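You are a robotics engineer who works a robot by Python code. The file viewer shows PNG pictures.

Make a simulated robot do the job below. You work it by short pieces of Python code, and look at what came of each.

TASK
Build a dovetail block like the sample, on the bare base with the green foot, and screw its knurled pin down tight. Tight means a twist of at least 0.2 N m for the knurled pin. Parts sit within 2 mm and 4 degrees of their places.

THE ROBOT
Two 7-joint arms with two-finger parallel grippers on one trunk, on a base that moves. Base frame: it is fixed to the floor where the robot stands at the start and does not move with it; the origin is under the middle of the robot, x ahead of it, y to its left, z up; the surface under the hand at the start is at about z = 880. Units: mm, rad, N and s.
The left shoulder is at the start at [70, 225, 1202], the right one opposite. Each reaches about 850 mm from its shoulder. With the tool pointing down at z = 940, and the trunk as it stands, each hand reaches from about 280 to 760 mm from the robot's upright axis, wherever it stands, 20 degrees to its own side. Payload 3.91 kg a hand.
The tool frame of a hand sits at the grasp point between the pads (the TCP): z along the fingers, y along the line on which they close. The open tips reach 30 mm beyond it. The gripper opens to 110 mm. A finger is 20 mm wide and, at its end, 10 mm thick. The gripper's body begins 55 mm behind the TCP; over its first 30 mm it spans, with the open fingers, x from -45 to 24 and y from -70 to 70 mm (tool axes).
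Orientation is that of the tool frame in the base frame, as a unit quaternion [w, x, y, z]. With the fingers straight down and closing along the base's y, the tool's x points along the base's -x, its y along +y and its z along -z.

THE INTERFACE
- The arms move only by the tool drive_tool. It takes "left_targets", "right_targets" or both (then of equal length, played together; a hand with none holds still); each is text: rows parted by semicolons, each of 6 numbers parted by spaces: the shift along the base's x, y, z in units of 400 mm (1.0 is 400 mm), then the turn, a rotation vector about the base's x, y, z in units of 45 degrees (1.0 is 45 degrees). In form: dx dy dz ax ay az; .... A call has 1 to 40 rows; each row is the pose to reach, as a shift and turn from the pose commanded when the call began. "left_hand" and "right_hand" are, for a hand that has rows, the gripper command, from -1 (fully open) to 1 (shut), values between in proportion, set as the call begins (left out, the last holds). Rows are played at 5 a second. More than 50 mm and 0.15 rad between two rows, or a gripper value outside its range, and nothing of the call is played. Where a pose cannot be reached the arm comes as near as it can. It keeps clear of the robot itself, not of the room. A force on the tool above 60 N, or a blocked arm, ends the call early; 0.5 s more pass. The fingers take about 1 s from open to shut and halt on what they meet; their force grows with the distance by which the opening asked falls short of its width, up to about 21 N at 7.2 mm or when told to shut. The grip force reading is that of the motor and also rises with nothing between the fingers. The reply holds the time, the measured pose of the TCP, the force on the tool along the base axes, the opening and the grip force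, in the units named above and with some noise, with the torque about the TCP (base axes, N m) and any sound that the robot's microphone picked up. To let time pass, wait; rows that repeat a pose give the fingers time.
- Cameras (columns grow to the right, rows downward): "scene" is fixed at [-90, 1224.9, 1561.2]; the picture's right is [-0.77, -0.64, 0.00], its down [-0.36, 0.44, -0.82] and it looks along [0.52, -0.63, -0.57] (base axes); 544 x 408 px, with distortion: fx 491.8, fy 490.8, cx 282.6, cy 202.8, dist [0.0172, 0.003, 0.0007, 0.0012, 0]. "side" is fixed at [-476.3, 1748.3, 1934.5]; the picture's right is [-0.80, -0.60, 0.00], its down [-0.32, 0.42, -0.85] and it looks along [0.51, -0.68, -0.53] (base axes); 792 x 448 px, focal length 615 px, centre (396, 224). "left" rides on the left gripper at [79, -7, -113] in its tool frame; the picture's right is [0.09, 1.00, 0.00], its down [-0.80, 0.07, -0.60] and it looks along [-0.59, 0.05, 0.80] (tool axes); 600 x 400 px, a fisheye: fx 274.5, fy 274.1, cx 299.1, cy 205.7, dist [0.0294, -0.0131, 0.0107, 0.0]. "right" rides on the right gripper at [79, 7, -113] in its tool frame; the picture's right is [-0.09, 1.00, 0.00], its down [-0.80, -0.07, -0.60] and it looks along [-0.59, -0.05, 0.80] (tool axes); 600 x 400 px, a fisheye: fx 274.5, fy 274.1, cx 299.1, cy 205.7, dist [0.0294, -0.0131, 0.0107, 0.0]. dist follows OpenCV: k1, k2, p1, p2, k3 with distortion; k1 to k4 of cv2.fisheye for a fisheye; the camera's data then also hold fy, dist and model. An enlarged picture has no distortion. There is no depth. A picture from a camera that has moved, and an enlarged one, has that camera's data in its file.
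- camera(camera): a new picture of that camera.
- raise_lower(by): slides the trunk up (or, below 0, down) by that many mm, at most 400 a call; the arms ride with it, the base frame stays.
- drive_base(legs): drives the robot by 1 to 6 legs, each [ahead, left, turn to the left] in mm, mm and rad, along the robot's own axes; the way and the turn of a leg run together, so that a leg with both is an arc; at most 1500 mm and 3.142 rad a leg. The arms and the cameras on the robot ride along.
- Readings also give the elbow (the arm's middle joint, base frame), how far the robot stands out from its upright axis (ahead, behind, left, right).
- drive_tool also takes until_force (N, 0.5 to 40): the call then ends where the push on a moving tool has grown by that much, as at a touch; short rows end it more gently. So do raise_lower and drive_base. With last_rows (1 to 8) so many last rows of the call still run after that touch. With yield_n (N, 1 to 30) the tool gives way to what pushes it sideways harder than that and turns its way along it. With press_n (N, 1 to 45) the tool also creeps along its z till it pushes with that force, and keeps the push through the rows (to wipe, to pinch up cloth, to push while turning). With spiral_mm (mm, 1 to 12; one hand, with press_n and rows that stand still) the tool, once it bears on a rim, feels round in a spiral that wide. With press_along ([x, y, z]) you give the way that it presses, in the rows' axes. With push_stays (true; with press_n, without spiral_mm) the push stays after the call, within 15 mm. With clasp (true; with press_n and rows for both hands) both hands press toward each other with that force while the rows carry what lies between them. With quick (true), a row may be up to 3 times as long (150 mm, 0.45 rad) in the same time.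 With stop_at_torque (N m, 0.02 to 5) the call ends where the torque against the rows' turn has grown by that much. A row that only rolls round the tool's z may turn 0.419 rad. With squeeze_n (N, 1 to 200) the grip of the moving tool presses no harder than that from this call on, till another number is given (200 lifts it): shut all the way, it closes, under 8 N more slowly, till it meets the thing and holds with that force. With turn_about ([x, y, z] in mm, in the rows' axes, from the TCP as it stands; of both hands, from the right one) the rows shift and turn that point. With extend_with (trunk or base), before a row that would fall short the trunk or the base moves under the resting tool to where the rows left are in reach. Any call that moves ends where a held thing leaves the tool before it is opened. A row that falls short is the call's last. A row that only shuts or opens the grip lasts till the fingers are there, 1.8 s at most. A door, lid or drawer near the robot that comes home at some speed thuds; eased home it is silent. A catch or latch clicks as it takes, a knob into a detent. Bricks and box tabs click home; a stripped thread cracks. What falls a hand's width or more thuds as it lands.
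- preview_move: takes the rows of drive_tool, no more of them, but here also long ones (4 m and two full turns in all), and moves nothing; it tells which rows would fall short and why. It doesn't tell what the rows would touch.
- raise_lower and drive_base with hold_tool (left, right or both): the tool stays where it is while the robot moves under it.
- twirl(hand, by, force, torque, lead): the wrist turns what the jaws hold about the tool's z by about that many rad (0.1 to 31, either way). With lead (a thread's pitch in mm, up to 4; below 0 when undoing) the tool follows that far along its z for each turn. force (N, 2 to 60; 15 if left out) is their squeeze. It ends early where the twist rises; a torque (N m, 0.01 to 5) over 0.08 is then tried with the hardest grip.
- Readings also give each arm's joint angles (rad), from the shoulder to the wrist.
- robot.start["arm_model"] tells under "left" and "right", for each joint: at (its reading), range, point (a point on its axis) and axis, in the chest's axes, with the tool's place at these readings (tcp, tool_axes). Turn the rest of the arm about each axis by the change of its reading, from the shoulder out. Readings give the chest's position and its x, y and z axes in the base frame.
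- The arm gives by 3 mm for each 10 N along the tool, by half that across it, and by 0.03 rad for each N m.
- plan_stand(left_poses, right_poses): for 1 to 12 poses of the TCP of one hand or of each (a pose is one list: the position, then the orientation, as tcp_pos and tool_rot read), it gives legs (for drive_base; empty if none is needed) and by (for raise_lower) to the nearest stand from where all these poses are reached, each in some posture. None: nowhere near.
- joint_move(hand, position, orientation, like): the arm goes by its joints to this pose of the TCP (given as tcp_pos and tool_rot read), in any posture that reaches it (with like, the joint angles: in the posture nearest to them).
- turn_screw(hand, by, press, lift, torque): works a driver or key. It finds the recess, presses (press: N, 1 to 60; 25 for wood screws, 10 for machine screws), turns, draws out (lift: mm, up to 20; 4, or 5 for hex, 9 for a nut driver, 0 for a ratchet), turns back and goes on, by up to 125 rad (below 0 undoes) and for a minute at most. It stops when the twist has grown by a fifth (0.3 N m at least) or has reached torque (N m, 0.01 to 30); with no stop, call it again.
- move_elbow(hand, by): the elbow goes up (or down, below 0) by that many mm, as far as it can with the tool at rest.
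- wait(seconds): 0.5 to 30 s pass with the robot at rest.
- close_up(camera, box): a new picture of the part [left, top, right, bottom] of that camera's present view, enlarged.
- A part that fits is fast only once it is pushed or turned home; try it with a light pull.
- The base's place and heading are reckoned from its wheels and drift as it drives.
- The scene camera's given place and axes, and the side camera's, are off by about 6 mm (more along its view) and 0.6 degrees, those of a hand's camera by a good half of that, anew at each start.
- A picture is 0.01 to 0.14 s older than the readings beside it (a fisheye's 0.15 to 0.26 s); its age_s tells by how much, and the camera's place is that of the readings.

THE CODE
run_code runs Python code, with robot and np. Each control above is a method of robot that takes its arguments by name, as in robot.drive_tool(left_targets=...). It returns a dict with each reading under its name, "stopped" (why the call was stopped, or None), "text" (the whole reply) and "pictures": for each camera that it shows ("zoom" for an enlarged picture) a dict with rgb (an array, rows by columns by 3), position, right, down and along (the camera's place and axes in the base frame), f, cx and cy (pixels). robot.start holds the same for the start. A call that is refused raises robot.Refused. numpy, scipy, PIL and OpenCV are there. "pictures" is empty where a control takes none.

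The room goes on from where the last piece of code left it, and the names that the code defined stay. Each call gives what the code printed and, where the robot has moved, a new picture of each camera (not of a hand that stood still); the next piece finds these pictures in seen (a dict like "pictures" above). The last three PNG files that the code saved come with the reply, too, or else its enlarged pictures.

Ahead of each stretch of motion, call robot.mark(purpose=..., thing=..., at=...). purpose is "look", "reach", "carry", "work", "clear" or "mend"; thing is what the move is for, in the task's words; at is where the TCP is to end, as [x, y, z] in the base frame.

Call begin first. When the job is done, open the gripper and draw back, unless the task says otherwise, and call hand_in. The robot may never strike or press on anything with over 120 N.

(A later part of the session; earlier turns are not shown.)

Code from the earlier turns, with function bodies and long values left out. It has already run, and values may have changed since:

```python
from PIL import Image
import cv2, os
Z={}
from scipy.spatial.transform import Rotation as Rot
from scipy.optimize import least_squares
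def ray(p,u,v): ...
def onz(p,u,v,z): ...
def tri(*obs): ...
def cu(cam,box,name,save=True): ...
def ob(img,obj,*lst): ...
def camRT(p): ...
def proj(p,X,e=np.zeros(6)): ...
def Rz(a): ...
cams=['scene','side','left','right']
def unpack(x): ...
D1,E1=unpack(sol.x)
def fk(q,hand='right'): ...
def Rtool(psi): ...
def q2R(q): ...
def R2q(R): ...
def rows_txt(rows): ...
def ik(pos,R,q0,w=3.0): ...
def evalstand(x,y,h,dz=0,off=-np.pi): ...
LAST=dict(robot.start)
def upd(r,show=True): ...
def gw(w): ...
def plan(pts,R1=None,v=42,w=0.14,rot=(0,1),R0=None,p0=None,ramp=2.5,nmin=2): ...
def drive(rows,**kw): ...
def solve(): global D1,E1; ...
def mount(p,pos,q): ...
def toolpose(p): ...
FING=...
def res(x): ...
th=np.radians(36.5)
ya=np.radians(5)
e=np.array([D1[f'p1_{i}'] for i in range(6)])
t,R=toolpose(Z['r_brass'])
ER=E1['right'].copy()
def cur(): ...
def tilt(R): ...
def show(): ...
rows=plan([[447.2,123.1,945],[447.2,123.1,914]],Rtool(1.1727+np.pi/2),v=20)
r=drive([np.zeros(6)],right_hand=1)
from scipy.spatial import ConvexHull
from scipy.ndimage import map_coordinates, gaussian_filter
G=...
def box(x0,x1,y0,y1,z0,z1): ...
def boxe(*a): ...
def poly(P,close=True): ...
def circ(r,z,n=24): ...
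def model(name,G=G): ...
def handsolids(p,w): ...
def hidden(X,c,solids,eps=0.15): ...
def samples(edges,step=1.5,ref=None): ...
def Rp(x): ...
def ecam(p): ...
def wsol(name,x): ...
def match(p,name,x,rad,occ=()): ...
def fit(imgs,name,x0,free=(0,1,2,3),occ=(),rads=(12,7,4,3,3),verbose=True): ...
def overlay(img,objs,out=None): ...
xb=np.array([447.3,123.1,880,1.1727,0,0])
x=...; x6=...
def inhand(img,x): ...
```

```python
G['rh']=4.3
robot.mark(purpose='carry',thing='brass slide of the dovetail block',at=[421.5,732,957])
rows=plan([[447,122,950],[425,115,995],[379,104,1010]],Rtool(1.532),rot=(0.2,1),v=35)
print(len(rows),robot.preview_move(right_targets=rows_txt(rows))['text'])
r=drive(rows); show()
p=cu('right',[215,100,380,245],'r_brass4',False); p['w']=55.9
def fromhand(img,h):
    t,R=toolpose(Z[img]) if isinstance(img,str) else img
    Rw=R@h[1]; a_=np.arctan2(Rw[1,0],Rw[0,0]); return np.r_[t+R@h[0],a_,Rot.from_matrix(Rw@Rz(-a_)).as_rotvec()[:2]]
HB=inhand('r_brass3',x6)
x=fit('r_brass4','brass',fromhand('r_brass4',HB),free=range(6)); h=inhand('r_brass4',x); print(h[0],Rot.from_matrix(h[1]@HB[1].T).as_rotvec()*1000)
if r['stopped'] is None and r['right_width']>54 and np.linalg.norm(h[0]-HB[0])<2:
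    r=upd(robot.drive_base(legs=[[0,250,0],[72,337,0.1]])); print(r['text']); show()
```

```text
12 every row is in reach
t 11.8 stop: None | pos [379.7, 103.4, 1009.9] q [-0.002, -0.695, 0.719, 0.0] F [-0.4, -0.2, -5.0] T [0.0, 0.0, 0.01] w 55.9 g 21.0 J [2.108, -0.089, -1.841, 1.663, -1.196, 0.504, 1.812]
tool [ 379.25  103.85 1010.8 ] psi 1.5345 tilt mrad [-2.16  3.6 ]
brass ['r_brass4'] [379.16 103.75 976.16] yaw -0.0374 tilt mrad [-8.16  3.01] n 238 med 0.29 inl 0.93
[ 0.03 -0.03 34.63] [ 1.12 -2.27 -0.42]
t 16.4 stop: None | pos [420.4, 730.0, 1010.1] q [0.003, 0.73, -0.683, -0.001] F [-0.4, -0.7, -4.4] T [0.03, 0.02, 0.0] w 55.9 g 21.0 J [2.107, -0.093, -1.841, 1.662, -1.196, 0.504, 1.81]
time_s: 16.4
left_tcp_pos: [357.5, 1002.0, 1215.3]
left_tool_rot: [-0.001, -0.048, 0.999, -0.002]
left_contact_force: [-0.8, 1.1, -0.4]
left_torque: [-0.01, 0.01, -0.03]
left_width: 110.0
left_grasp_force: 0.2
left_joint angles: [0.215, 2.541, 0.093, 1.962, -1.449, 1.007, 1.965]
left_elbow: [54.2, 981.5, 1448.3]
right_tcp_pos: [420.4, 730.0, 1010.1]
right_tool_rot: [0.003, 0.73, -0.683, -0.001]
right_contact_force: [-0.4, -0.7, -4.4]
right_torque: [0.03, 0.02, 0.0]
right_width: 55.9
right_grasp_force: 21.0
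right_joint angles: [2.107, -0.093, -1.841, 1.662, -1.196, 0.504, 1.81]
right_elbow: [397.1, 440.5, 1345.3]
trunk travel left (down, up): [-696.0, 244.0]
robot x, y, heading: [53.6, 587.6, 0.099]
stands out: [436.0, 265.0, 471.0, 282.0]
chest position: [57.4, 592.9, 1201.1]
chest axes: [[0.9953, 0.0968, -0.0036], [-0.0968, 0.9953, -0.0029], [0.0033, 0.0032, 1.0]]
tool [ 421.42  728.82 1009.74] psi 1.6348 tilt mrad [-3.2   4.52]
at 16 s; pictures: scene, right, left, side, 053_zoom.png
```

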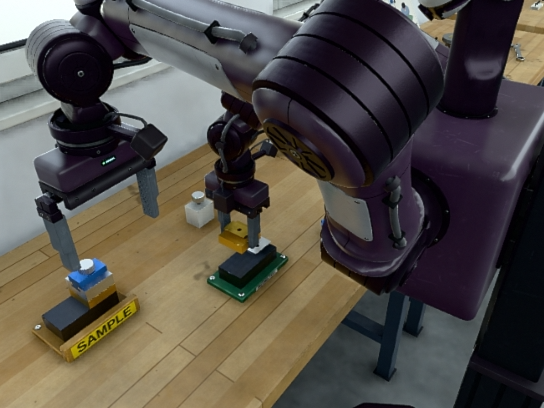

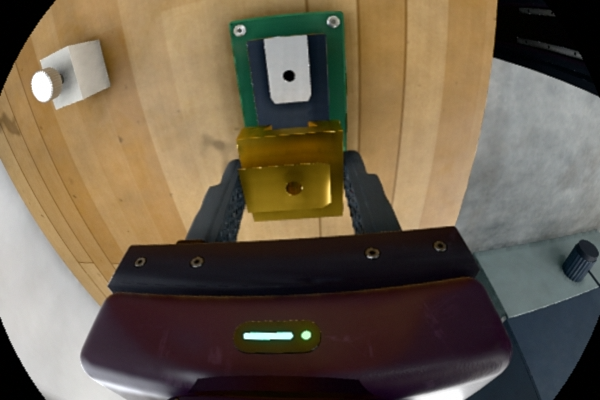

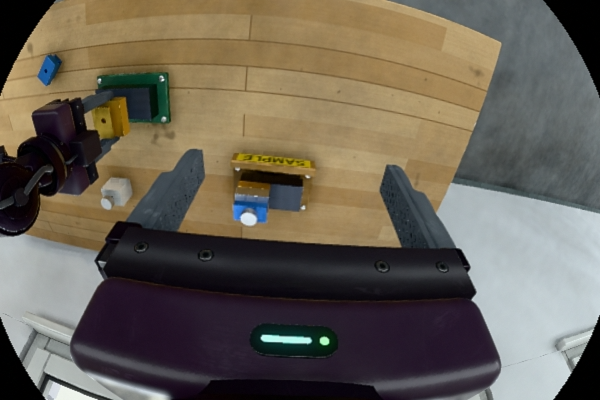

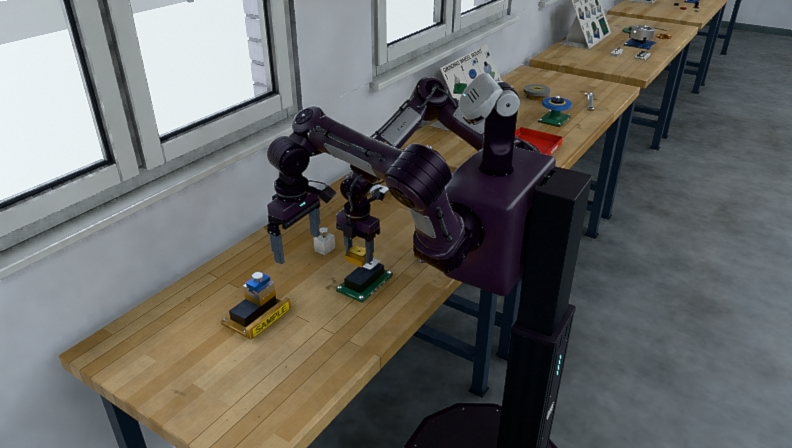

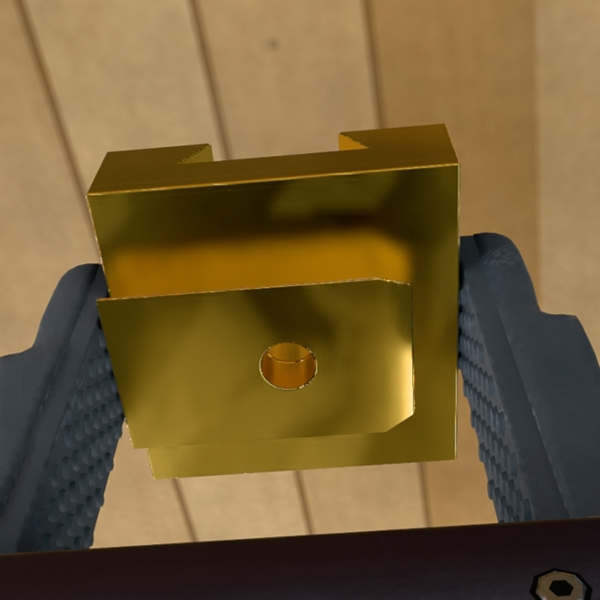

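```python
def cur_(box_,name,save=False):
    p=cu('right',box_,name,save); p['w']=LAST['right_width']; return p
cur_([220,5,355,140],'r_base5'); cur_([215,100,380,245],'r_brass5'); cur_([22,30,120,120],'r_pin5')
xbr=fit('r_brass5','brass',fromhand('r_brass5',HB),free=range(6)); HB=inhand('r_brass5',xbr); print(HB[0])
print(onz(seen['right'],289,75.5,929.5))
X=onz(seen['right'],289,75.5,929.5)
xB=fit('r_base5','base',[X[0]-3,X[1],880,0.061,0,0],occ=wsol('brass',xbr),rads=(16,12,7,4,3,3))
fit('r_base5','base',xB,occ=wsol('brass',xbr),free=range(6))
overlay('r_base5',[('base',xB),('brass',xbr)])
dlt=xB[:2]-[D1['base_x'],D1['base_y']]
xH=fit('r_pin5','hold',[D1['hold_x']+dlt[0],D1['hold_y']+dlt[1],880,.059,0,0],rads=(16,12,7,4,3,3))
overlay('r_pin5',[('hold',xH)])
cu('left',[225,145,325,235],'l_sample5');
```

```text
brass ['r_brass5'] [421.26 728.55 975.28] yaw 0.0611 tilt mrad [-9.89  1.41] n 238 med 0.33 inl 0.91
[ 0.16  0.02 34.46]
[426.88 681.21 929.5 ]
base ['r_base5'] [424.07 681.43 882.48] yaw 0.0599 tilt mrad [0. 0.] n 279 med 0.22 inl 0.78
base ['r_base5'] [423.99 682.02 882.5 ] yaw 0.0600 tilt mrad [13.98  1.85] n 280 med 0.19 inl 1.0
hold ['r_pin5'] [622.63 653.76 882.27] yaw 0.0624 tilt mrad [0. 0.] n 172 med 0.16 inl 0.99
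at 16 s; pictures: r_base5_o.png, r_pin5_o.png, l_sample5.png
```

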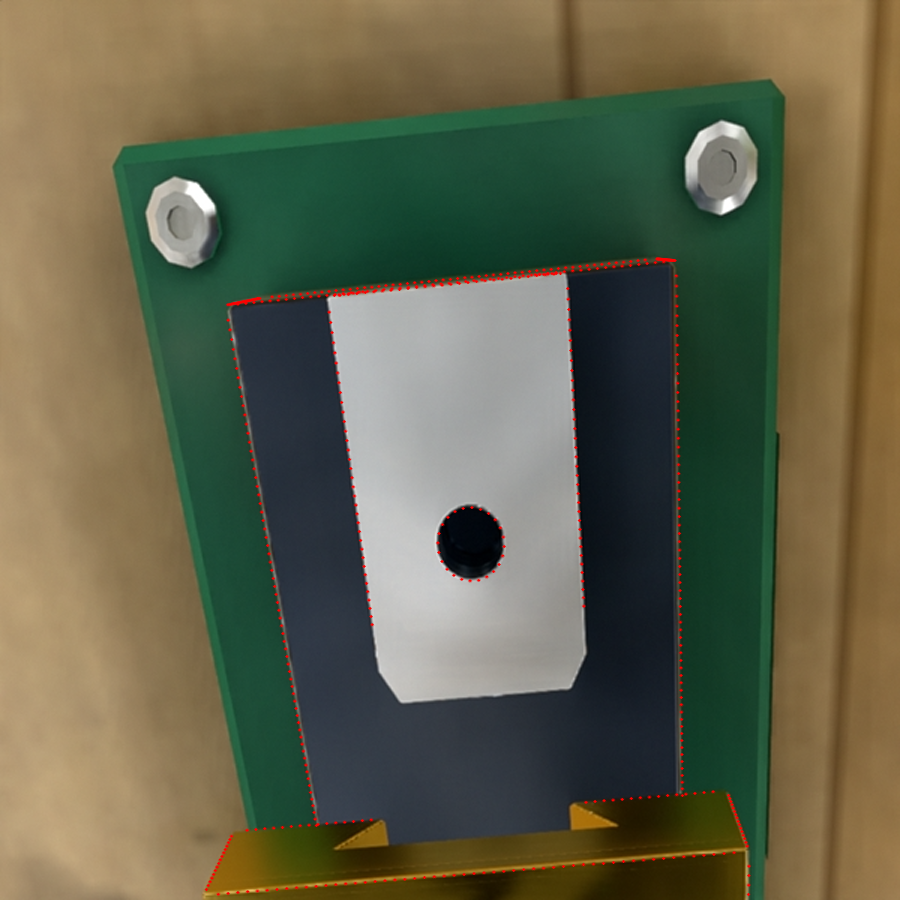

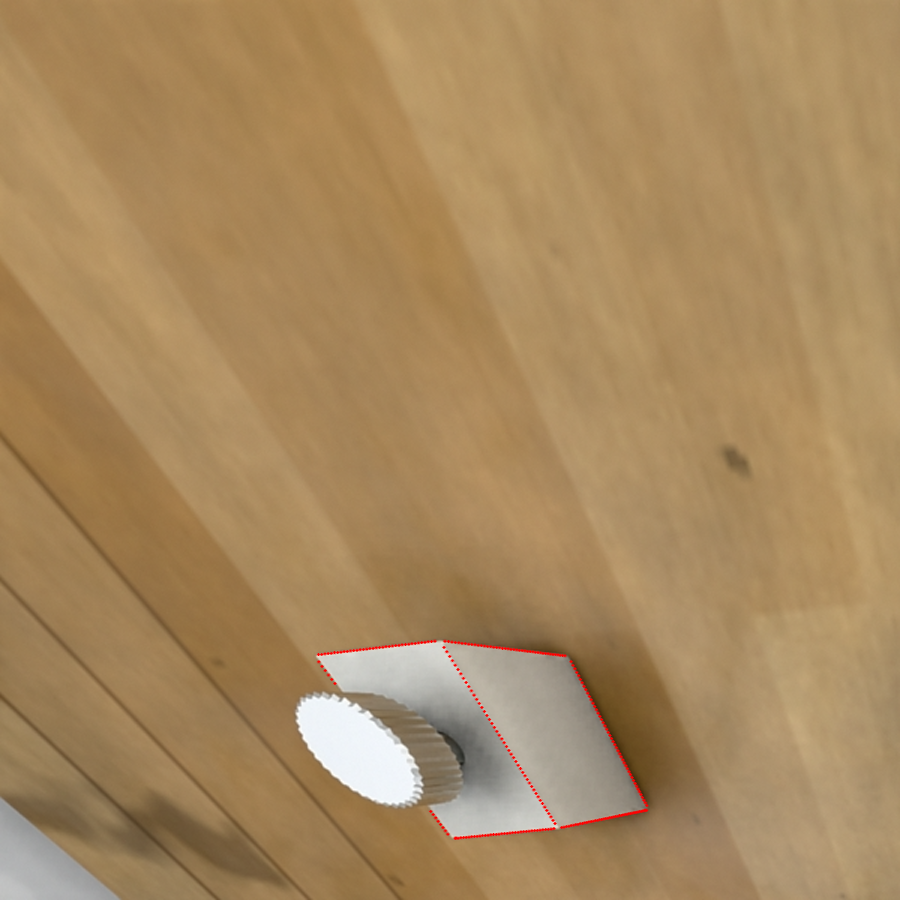

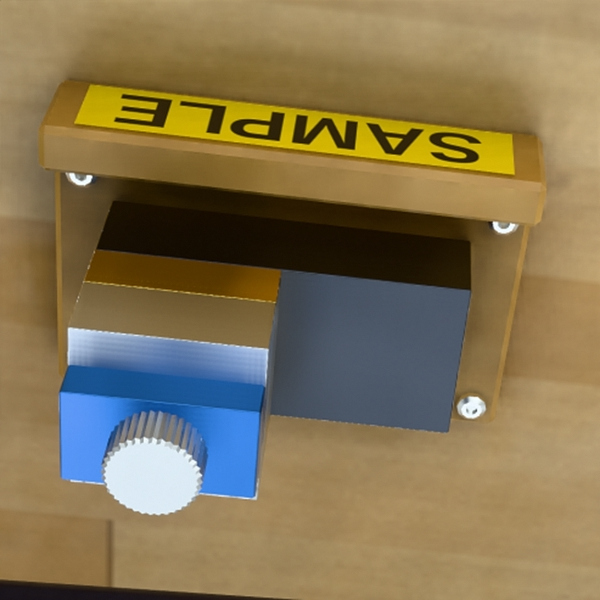

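```python
cu('scene',[205,215,295,300],'s_base5',False)
POS={'base':np.r_[D1['base_x'],D1['base_y'],880,D1['base_a'],0,0],'brass':np.r_[D1['brass_x'],D1['brass_y'],880,D1['brass_a'],0,0],'silver':np.r_[D1['silver_x'],D1['silver_y'],880,D1['silver_a'],0,0],
     'blue':np.r_[D1['blue_x'],D1['blue_y'],880,D1['blue_a'],0,0],'hold':np.r_[D1['hold_x'],D1['hold_y'],880,D1['hold_a'],0,0]}
for v in POS.values(): v[2]=D1['zt']
VIEWS=[] # (img,obj,pose id,idx,uv,n)
G0=dict(G)
def addview(img,obj,pid=None,x0=None,occ=()):
    x=fit(img,obj,POS[obj] if x0 is None else x0,free=range(6),occ=occ,rads=(6,4,3,3),verbose=False)
    idx,X,uv,n=match(Z[img],obj,x,3,occ); VIEWS.append((img,obj,pid,idx,uv,n,model(obj)[1]))
for img,obj,pid in [('s_base','base',None),('l_base','base',None),('d_base','base',None),('r_base2','base',1),('r_brass','brass',0),('l_brass','brass',None),('s_brass','brass',None),('r_brass2','brass',1),
                    ('s_silver','silver',None),('d_silver','silver',None),('s_blue','blue',None),('l_blue','blue',None),('r_blue','blue',0),('s_pin','hold',None),('r_pin','hold',0),('d_pin','hold',None)]:
    addview(img,obj,pid)
addview('r_base5','base',5,xB,wsol('brass',xbr)); addview('r_pin5','hold',5,xH)
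gk=['s','hb','tg','L2','hd','wd','wdb','h1','h2','wn','Ls','wB','h3','hT','wg','rh','ha','hbb','hh']
def bundle():
    pids=sorted({v[2] for v in VIEWS if v[2] is not None}); objs=list(POS)
    def un(x):
        i=len(gk); g=dict(G); g.update(zip(gk,x[:i])); zt=x[i]; i+=1; P={};E={};Q={}
        for o in objs: P[o]=np.r_[x[i:i+2],zt,x[i+2],0,0]; i+=3
        for c in cams: E[c]=x[i:i+6]; i+=6
        for q in pids: Q[q]=x[i:i+6]; i+=6
        return g,P,E,Q,x[i:i+3],x[i+3:i+6]
    cache={}
    def f(x):
        g,P,E,Q,od,fg=un(x); r=[]
        for vi,(img,o,pid,idx,uv,n,ref) in enumerate(VIEWS):
            key=(vi,tuple(x[:len(gk)]))
            if key not in cache: cache[key]=samples(model(o,g)[1],ref=ref)[0][idx]
            X=cache[key]@Rp(P[o]).T+P[o][:3]; p=Z[img]
            if pid is not None:
                if pid>=5: X=(X-[425,680,0])@Rz(od[2]).T+[425+od[0],680+od[1],0]
                e=Q[pid]; t=toolpose(p)[0]; X=Rot.from_rotvec(-e[3:]).apply(X-t-e[:3])+t
            d=((proj(p,X,E[p['cam']])-uv)*n).sum(1)
            r.append(np.sign(d)*np.sqrt(np.log1p((d/.7)**2))*.7/1.2)
        for img,uv,(sx,y) in FING:
            t,R=toolpose(Z[img]); r.append((proj(Z[img],t+R@[sx*fg[0],y+np.sign(y)*fg[1],fg[2]],E['right'])[0]-uv)/2)
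        for c in cams:
            k=1 if c in('scene','side') else .55
            r+=[E[c][:3]/(4*k),E[c][3:]/(0.007*k)]
        for q in pids: r+=[Q[q][:3]/1.0,Q[q][3:]/.004]
        r.append([(fg[1]-.3)/.5,(fg[2]-30)/.7,(P['base'][2]-880)/5]); r.append([(g[k]-G0[k])/1.5 for k in gk])
        return np.concatenate(r)
    x0=np.r_[[G[k] for k in gk],880,np.concatenate([POS[o][[0,1,3]] for o in objs]),np.concatenate([E1[c] for c in cams]),np.zeros(6*len(pids)),0,0,0,9.7,.3,30]
    s=least_squares(f,x0,x_scale='jac',max_nfev=40); out=un(s.x); sd=un(np.sqrt(np.diag(np.linalg.inv(s.jac.T@s.jac))))
    print(', '.join(f'{k}={out[0][k]:.2f}±{sd[0][k]:.2f}' for k in gk))
    for o in objs: print(o,out[1][o][:3],round(out[1][o][3],4))
    for c in cams: print(c,out[2][c][:3],out[2][c][3:]*1000,'±',sd[2][c][:3],sd[2][c][3:]*1000)
    for q in pids: print(q,out[3][q][:3],out[3][q][3:]*1000)
    print('odo',out[4]*[1,1,1000],'fing',out[5],s.cost)
    return out
B=bundle()
```

```text
s=27.68±0.04, hb=41.52±0.16, tg=12.59±0.14, L2=85.29±0.15, hd=8.09±0.04, wd=28.56±0.06, wdb=19.41±0.39, h1=17.56±0.06, h2=23.44±0.05, wn=14.47±0.08, Ls=19.97±0.15, wB=31.43±0.06, h3=12.70±0.07, hT=10.76±0.14, wg=20.95±1.50, rh=4.33±0.02, ha=39.48±0.08, hbb=49.61±0.09, hh=45.37±0.09
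base [424.06 680.13 879.87] 0.0633
brass [446.9  123.62 879.87] 1.1729
silver [703.05 293.95 879.87] 0.1188
blue [364.86 506.53 879.87] 0.8465
hold [625.09 653.12 879.87] 0.0637
scene [ 0.17 -3.07 -5.49] [-8.5  -0.88 -8.12] ± [1.76 1.21 1.95] [0.55 1.18 0.89]
side [-2.71 -3.74  3.69] [-2.78 -3.69 -6.45] ± [2.61 1.44 3.06] [0.55 1.22 0.9 ]
left [ 1.7  -1.55 -0.25] [-0.45  0.37 -1.55] ± [0.81 0.95 0.96] [1.24 1.   1.17]
right [ 2.54  1.33 -0.59] [ 5.29  2.39 -2.29] ± [0.37 0.5  0.97] [2.02 2.08 1.66]
0 [-0.48 -0.31 -0.57] [ 2.17  0.01 -1.07]
1 [0.6  0.02 1.59] [-1.26  3.97  1.13]
5 [-0.    0.   -1.28] [-9.81 -4.27 -0.  ]
odo [ 0.46  0.52 -3.8 ] fing [ 9.69  0.35 30.25] 327.831814264705
at 16 s; pictures: 061_zoom.png
```

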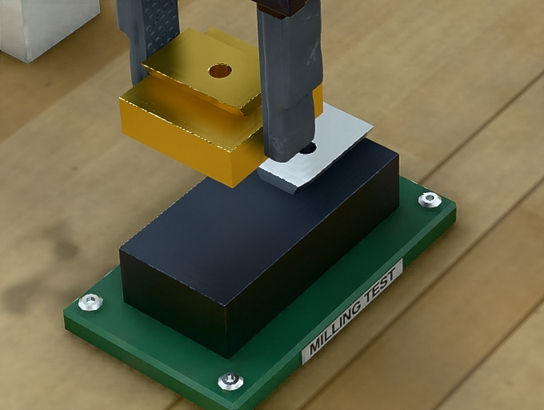

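```python
G.update(s=27.6,wd=28.4,hd=8.0,h1=17.9,h2=23.8,wB=31.2,h3=12.9,hT=10.4,ha=39.45,hbb=49.45,hh=45.3,hb=41.5,L2=85.2,wn=14.8,Ls=20.2)
def rel(xa,xb):  # a in the frame of b
    return np.r_[Rz(-xb[3])@(xa[:3]-xb[:3]),(xa[3]-xb[3])*1000]
xbr=fit('r_brass5','brass',xbr,free=range(6)); HB=inhand('r_brass5',xbr)
xB=fit('r_base5','base',xB,occ=wsol('brass',xbr))
t,R=cur()
goal=xB[:3]+Rz(xB[3])@[0,52,G['hb']+3]
r=drive(plan([t+goal-xbr[:3]],Rtool(tilt(R)[0]+xB[3]-xbr[3]),v=18)); show()
def meas(tag,held,H,under,xU,save=True,box_=[215,20,375,235]):
    cur_([210,100,385,245],f'r_h{tag}'); cur_(box_,f'r_u{tag}')
    xh=fit(f'r_h{tag}',held,fromhand(f'r_h{tag}',H),free=range(6),rads=(7,4,3,3))
    h=inhand(f'r_h{tag}',xh); print(' in hand',h[0],Rot.from_matrix(h[1]@H[1].T).as_rotvec()*1000)
    xu=fit(f'r_u{tag}',under,xU,occ=wsol(held,xh),rads=(9,6,4,3,3))
    print(' rel',rel(xh,xu))
    if save: overlay(f'r_u{tag}',[(under,xu),(held,xh)])
    return xh,xu
xbr,xB=meas(6,'brass',HB,'base',xB,box_=[220,20,360,160])
cu('scene',[205,215,295,300],'s_base6');
```

```text
brass ['r_brass5'] [421.33 728.91 974.75] yaw 0.0614 tilt mrad [-9.75  1.13] n 223 med 0.26 inl 0.89
base ['r_base5'] [424.1  681.55 881.48] yaw 0.0598 tilt mrad [0. 0.] n 279 med 0.21 inl 0.79
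t 17.7 stop: None | pos [421.4, 733.7, 960.6] q [0.0, 0.729, -0.685, 0.0] F [0.9, -0.4, -5.1] T [-0.04, -0.01, 0.02] w 55.9 g 20.9 J [2.011, -0.127, -1.901, 1.649, -1.145, 0.4, 1.826]
tool [420.51 733.22 960.93] psi 1.6346 tilt mrad [ 0.39 -0.59]
brass ['r_h6'] [420.61 733.57 925.7 ] yaw 0.0626 tilt mrad [-4.64 -2.76] n 213 med 0.28 inl 0.91
 in hand [-0.33 -0.09 35.23] [-1.13 -1.58 -1.42]
base ['r_u6'] [423.72 680.62 877.46] yaw 0.0600 tilt mrad [0. 0.] n 213 med 0.15 inl 0.95
 rel [ 0.07 53.04 48.24  2.59]
at 18 s; pictures: scene, right, side, r_u6_o.png, s_base6.png
```

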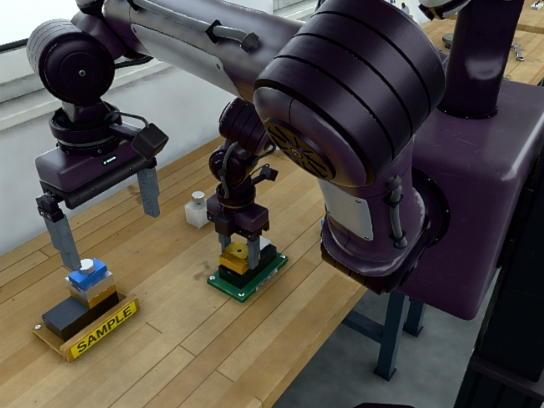

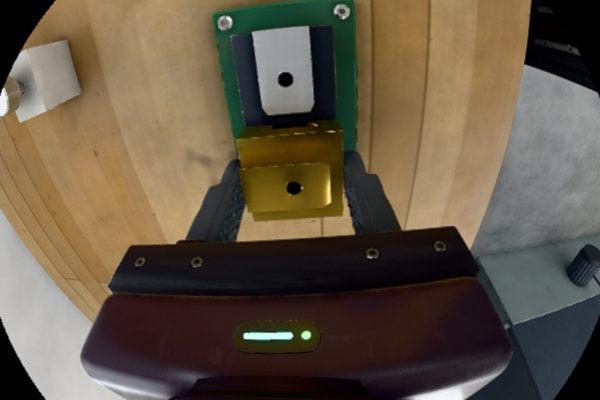

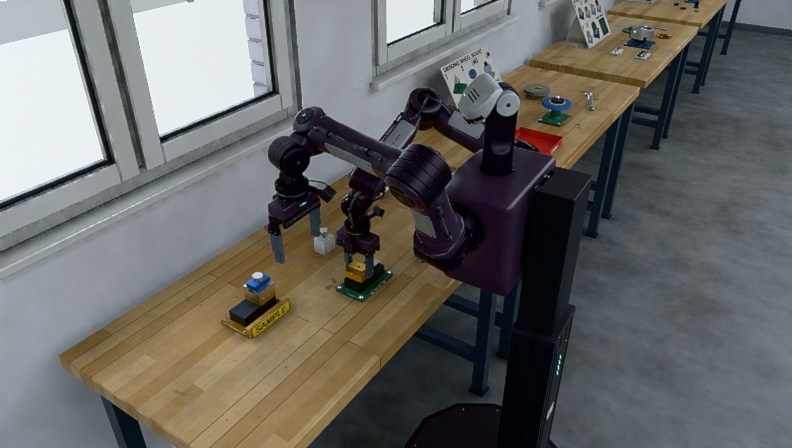

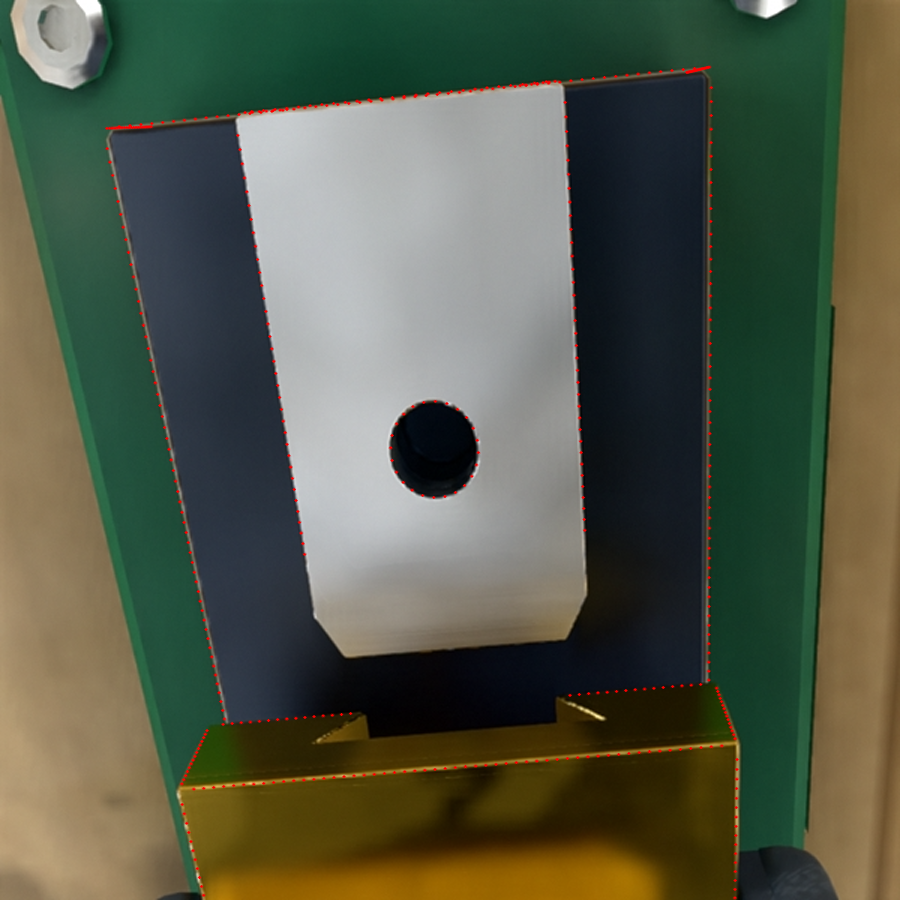

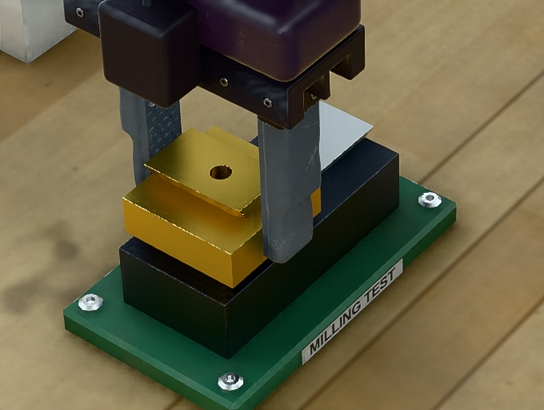

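```python
xs=fit('s_base5','base',POS['base'],free=(0,1),rads=(5,3,3))
xg=np.r_[xs[:3]+Rz(xs[3])@[0.07,53,47],xs[3],0,0]
xg=fit('s_base6','brass',xg,free=(1,2),rads=(6,4,3,3)); print(rel(xg,xs))
gap=rel(xg,xs)[2]-G['hb']; print('gap',gap)
dz=np.clip(gap,5,6.3)+0.5
ex,ey=Rz(xB[3])[:,0],Rz(xB[3])[:,1]
d=-2*ey-[0,0,dz]
r=drive([np.r_[d*k,0,0,-0.002*k] for k in (.4,.75,1)],until_force=6); show()
xbr,xB_=meas(7,'brass',HB,'base',xB,box_=[220,20,360,160])
```

```text
base ['s_base5'] [424.44 679.64 880.21] yaw 0.0615 tilt mrad [0. 0.] n 389 med 0.24 inl 0.94
brass ['s_base6'] [421.25 732.13 926.98] yaw 0.0615 tilt mrad [0. 0.] n 248 med 0.3 inl 0.95
[ 0.04 52.59 46.78  0.  ]
gap 5.277399710034729
t 18.9 stop: None | pos [420.9, 731.6, 955.8] q [-0.001, 0.73, -0.683, 0.0] F [0.4, 0.4, -4.3] T [0.01, 0.01, -0.01] w 55.9 g 21.2 J [2.0, -0.127, -1.908, 1.653, -1.14, 0.389, 1.826]
tool [420.55 731.8  955.09] psi 1.6345 tilt mrad [ 1.11 -0.82]
brass ['r_h7'] [420.61 732.   920.08] yaw 0.0649 tilt mrad [-4.72 -1.26] n 211 med 0.31 inl 0.82
 in hand [-0.16 -0.04 35.01] [-2.92 -0.9  -3.84]
base ['r_u7'] [423.01 681.1  879.86] yaw 0.0600 tilt mrad [0. 0.] n 264 med 0.11 inl 0.86
 rel [ 0.66 50.95 40.22  4.82]
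at 19 s; pictures: scene, right, side, r_u7_o.png
```

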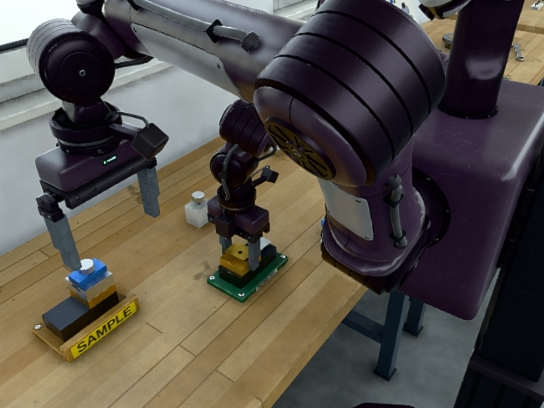

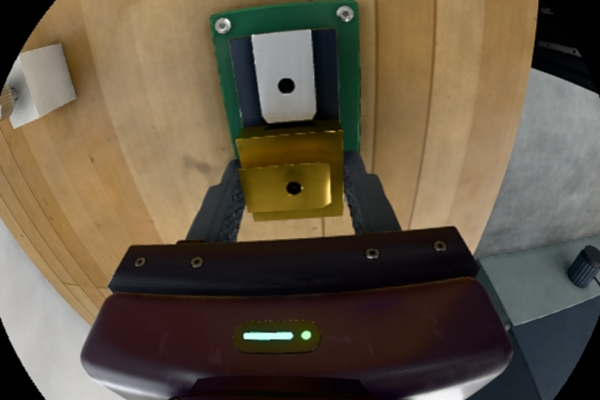

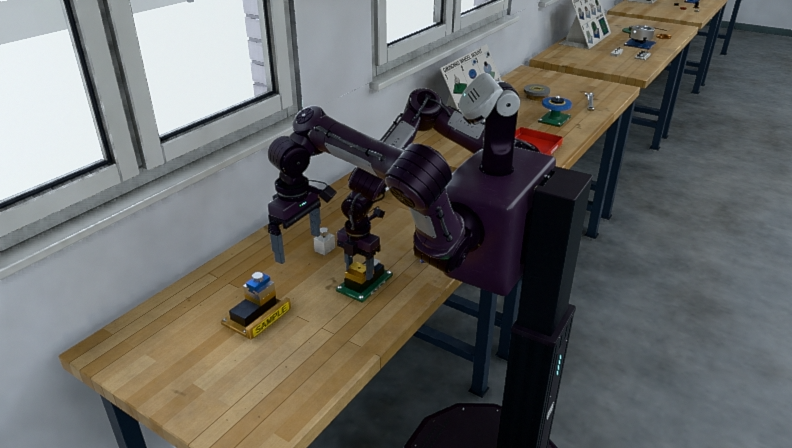

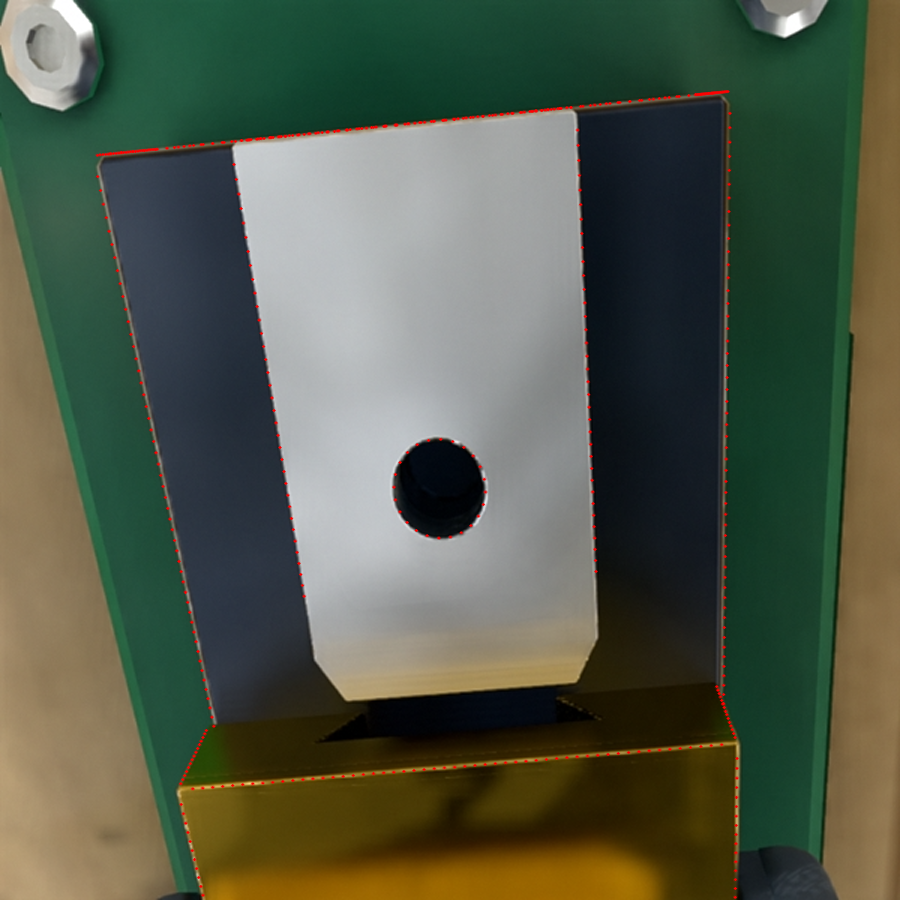

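```python
xB=np.array([423.4,681.0,879.2,0.060,0,0]); ex,ey=Rz(xB[3])[:,0],Rz(xB[3])[:,1]
robot.mark(purpose='work',thing='brass slide of the dovetail block',at=[423.4,681,955])
c=-0.5*ex+[0,0,-0.9]
rows=[np.r_[c-ey*s_,0,0,-0.003] for s_ in (1.5,4,7,10,14,19,24,29,34,39,43,46,48.5,50.5,52,53)]
r=drive(rows,until_force=8); print(r['text'][:300]); show()
cur_([210,90,385,245],'r_h8',True)
cu('scene',[205,215,295,300],'s_base8')
xg=fit('s_base8','brass',np.r_[xs[:3]+[0,0,41.5],xs[3],0,0],free=(0,1),rads=(9,6,4,3,3)); print(rel(xg,xs))
```

```text
t 20.2 stop: stopped in row 4 (right hand): the force on the tool changed by as much as was asked; the commanded pose now lies on the row's line, as far along as the tool got | pos [420.7, 726.4, 956.5] q [0.0, 0.727, -0.687, -0.001] F [0.7, 0.4, -1.9] T [0.1, -0.05, -0.06] w 55.9 g 20.8 J [1.998, -0.11, -1.906, 1.67, -1.143, 0.382, 1.834]
time_s: 20.2
left_tcp_pos: [357.8, 1001.6, 1214.5]
left_tool_rot: [-0.001, -0.047, 0.999, -0.001]
left_contact_force: [0.0, 0.2, 0.1]
left_torque: [-0.02, 0.02, -0.02]
left_width: 110.0
left_grasp_force: 0.0
left_joint angles: [0.215, 2.541, 0.093, 1.962, -1.449, 1.007, 1.965]
left_elbow: [54.1, 978
tool [420.97 726.97 955.08] psi 1.6250 tilt mrad [ 0.98 -0.52]
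brass ['s_base8'] [424.61 676.54 921.71] yaw 0.0615 tilt mrad [0. 0.] n 178 med 0.83 inl 0.56
[-0.02 -3.1  41.5   0.  ]
at 20 s; pictures: scene, right, side, r_h8.png, s_base8.png
```

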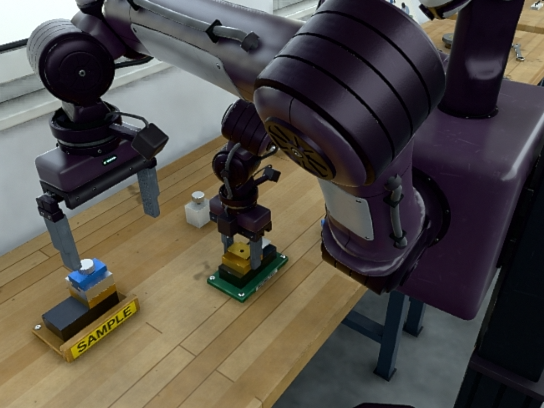

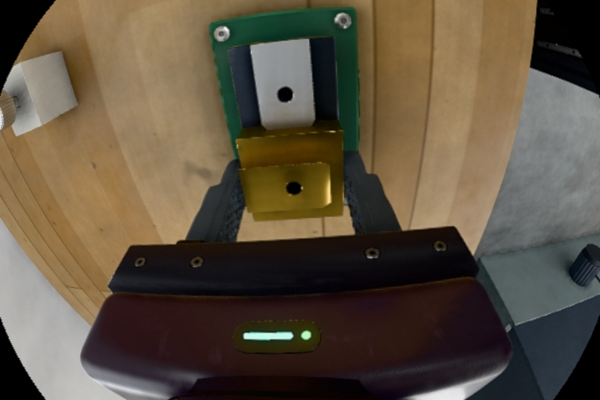

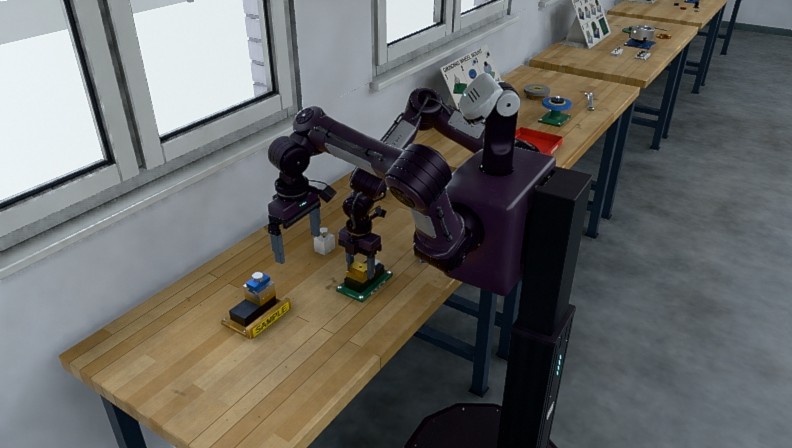

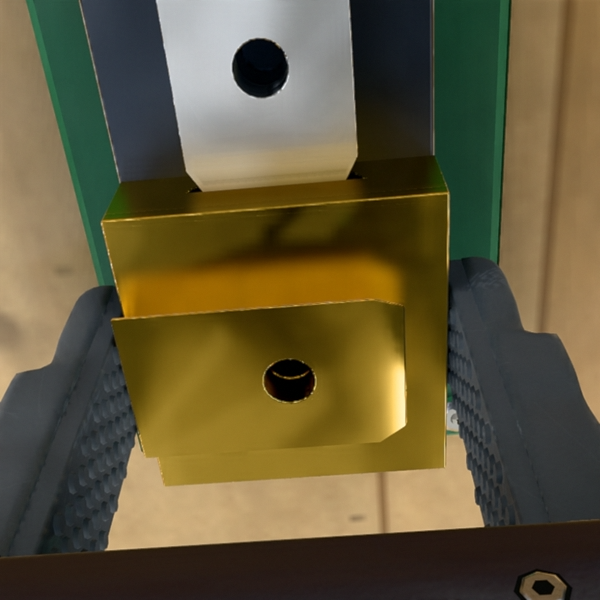

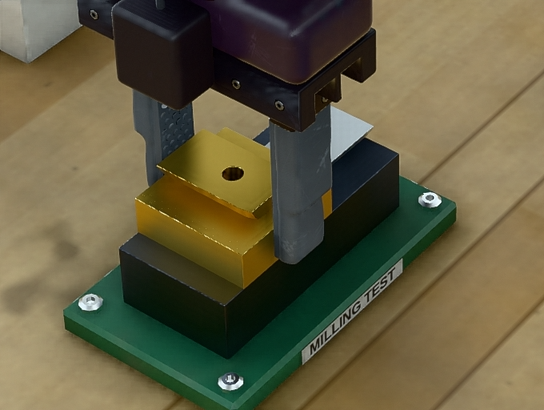

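```python
print(r['text'][300:])
xbr,xB_=meas(8,'brass',HB,'base',xB,box_=[220,20,360,160])
cur_([245,95,330,160],'r_m8',True)
cu('left',[85,65,180,135],'l_base8');
```

```text
.6, 1448.3]
right_tcp_pos: [420.7, 726.4, 956.5]
right_tool_rot: [0.0, 0.727, -0.687, -0.001]
right_contact_force: [0.7, 0.4, -1.9]
right_torque: [0.1, -0.05, -0.06]
right_width: 55.9
right_grasp_force: 20.8
right_joint angles: [1.998, -0.11, -1.906, 1.67, -1.143, 0.382, 1.834]
right_elbow: [411.8, 449.4, 1317.4]
right joints allow a turn about the tool's z of: [1.222, -2.269]
trunk travel left (down, up): [-696.0, 244.0]
robot x, y, heading: [53.6, 587.7, 0.097]
stands out: [435.0, 265.0, 470.0, 283.0]
chest position: [57.7, 590.6, 1200.8]
chest axes: [[0.9953, 0.0966, -0.0032], [-0.0966, 0.9953, -0.002], [0.003, 0.0023, 1.0]]
stopped in row 4 (right hand): the force on the tool changed by as much as was asked; the commanded pose now lies on the row's line, as far along as the tool got
brass ['r_h8'] [421.04 727.2  920.01] yaw 0.0541 tilt mrad [-6.48 -1.41] n 210 med 0.31 inl 0.88
 in hand [-0.2  -0.06 35.07] [-2.5   0.75 -2.56]
base ['r_u8'] [423.72 680.98 879.74] yaw 0.0587 tilt mrad [0. 0.] n 256 med 0.29 inl 0.93
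 rel [ 0.04 46.3  40.27 -4.64]
at 20 s; pictures: r_u8_o.png, r_m8.png, l_base8.png
```

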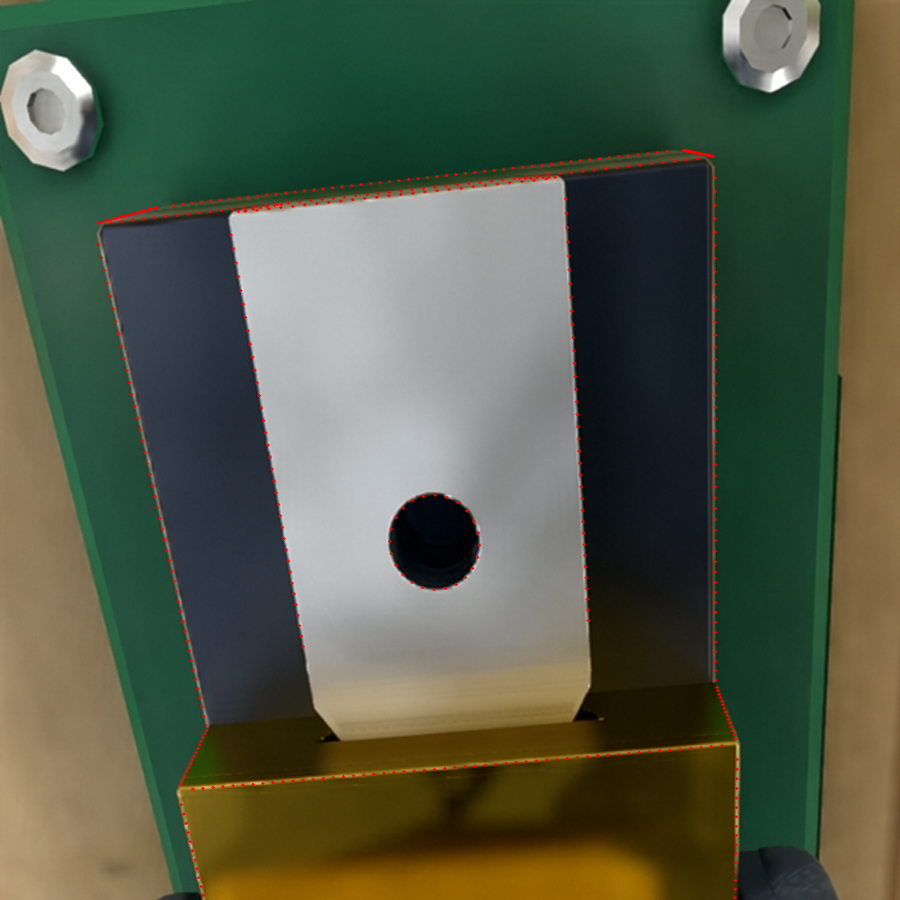

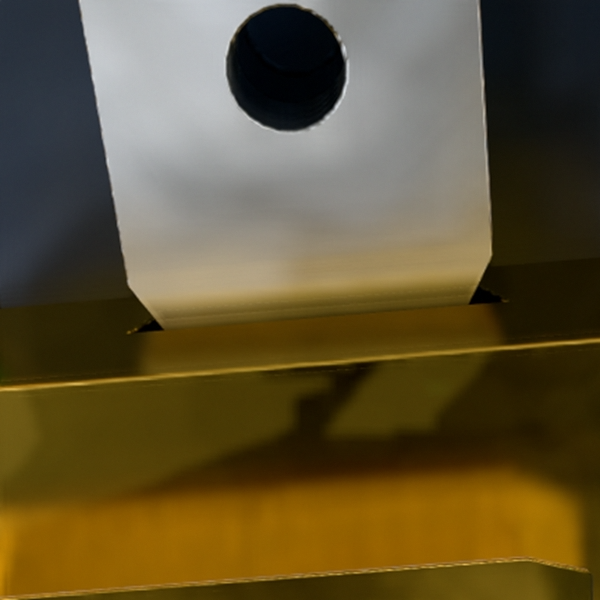

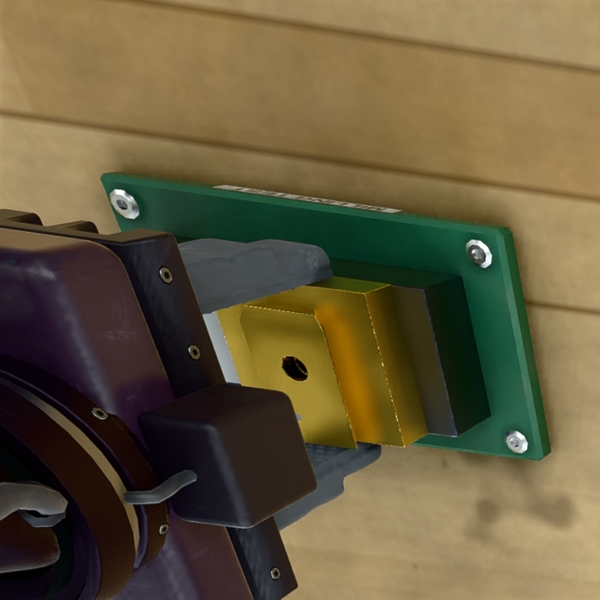

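```python
rows=[np.r_[-ey*s_,0.004,0,0.003] for s_ in (1.2,2.8,4.8,7.5,11,15,20,25,30,35,39,42,44.3,46,47.3,48.3)]
r=drive(rows,until_force=12); t,R=show()
print('rel by hand',rel(fromhand((t,R),HB),xB_))
cur_([210,90,385,245],'r_h9',True)
cu('scene',[205,215,295,300],'s_base9');
```

```text
t 23.6 stop: stopped in row 15 (right hand): the force on the tool changed by as much as was asked; the commanded pose now lies on the row's line, as far along as the tool got | pos [424.0, 683.0, 956.3] q [0.0, 0.727, -0.686, -0.001] F [-1.8, -2.1, 0.7] T [0.1, -0.1, -0.01] w 55.9 g 20.9 J [2.002, 0.03, -1.913, 1.812, -1.147, 0.34, 1.82]
tool [423.26 683.84 956.04] psi 1.6259 tilt mrad [4.25 0.72]
rel by hand [-0.22  3.22 41.31 -6.28]
at 24 s; pictures: scene, right, side, r_h9.png, s_base9.png
```

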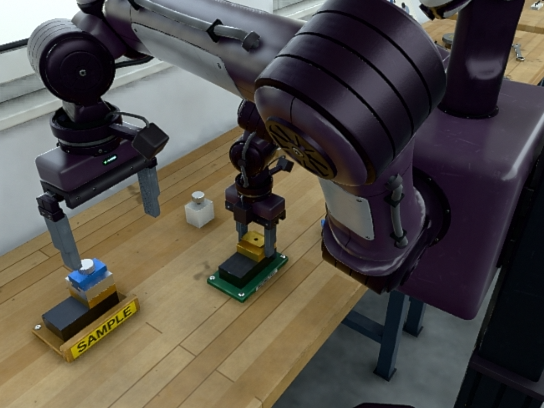

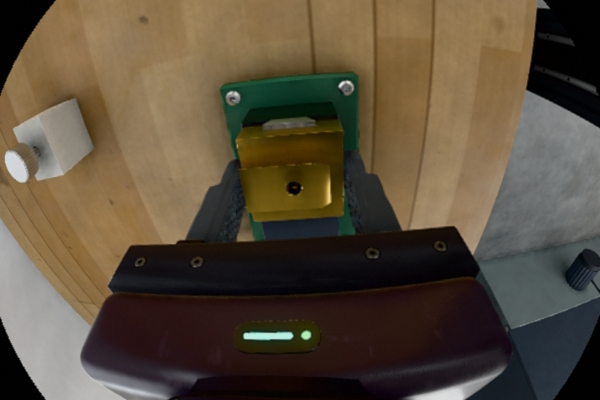

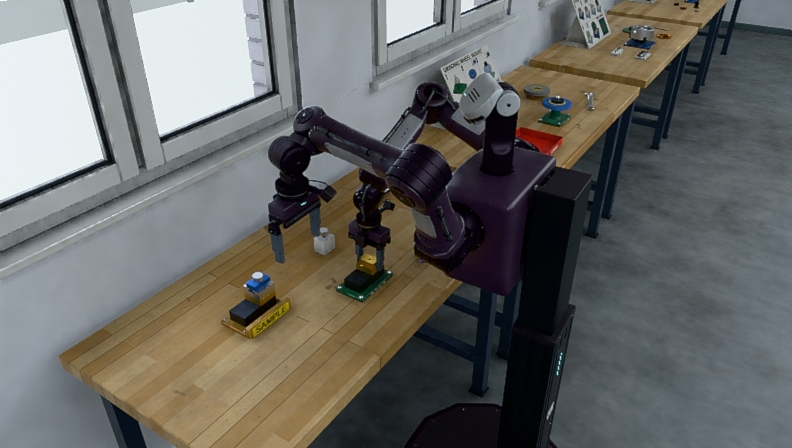

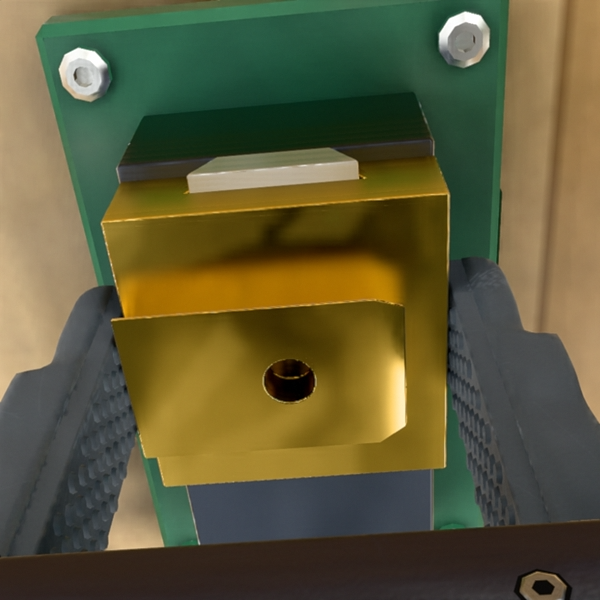

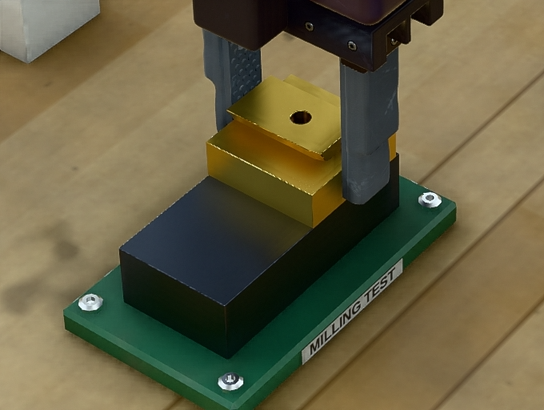

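```python
print([l for l in r['text'].split('\n') if 'sound' in l or 'heard' in l or 'robot x' in l])
rows=[np.r_[-ey*s_+[0,0,0.4],0,0,0.003] for s_ in (1.2,2.4,3.4,4.4,5.4,6.4,7.4)]
r=drive(rows,until_force=24); t,R=show(); print(r['text'][-700:])
print('rel by hand',rel(fromhand((t,R),HB),xB_))
cur_([210,90,385,245],'r_h10',True)
cu('scene',[205,215,295,300],'s_base10');
```

```text
['robot x, y, heading: [53.6, 587.6, 0.097]']
t 25.2 stop: None | pos [424.2, 681.2, 955.8] q [-0.003, 0.731, -0.683, -0.001] F [-1.7, 7.3, -2.0] T [0.04, 0.01, -0.03] w 55.9 g 21.0 J [2.004, 0.047, -1.915, 1.829, -1.143, 0.333, 1.812]
tool [423.13 679.79 956.76] psi 1.6357 tilt mrad [4.49 1.18]
1, 0.093, 1.962, -1.449, 1.007, 1.965]
left_elbow: [54.1, 978.6, 1448.3]
right_tcp_pos: [424.2, 681.2, 955.8]
right_tool_rot: [-0.003, 0.731, -0.683, -0.001]
right_contact_force: [-1.7, 7.3, -2.0]
right_torque: [0.04, 0.01, -0.03]
right_width: 55.9
right_grasp_force: 21.0
right_joint angles: [2.004, 0.047, -1.915, 1.829, -1.143, 0.333, 1.812]
right_elbow: [419.8, 400.7, 1321.4]
right joints allow a turn about the tool's z of: [1.222, -3.84]
trunk travel left (down, up): [-696.0, 244.0]
robot x, y, heading: [53.6, 587.8, 0.099]
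stands out: [433.0, 265.0, 471.0, 285.0]
chest position: [58.4, 591.4, 1201.3]
chest axes: [[0.9953, 0.097, -0.0034], [-0.097, 0.9953, -0.0029], [0.0031, 0.0032, 1.0]]
rel by hand [-0.6  -0.8  42.03  3.49]
at 25 s; pictures: scene, right, side, r_h10.png, s_base10.png
```

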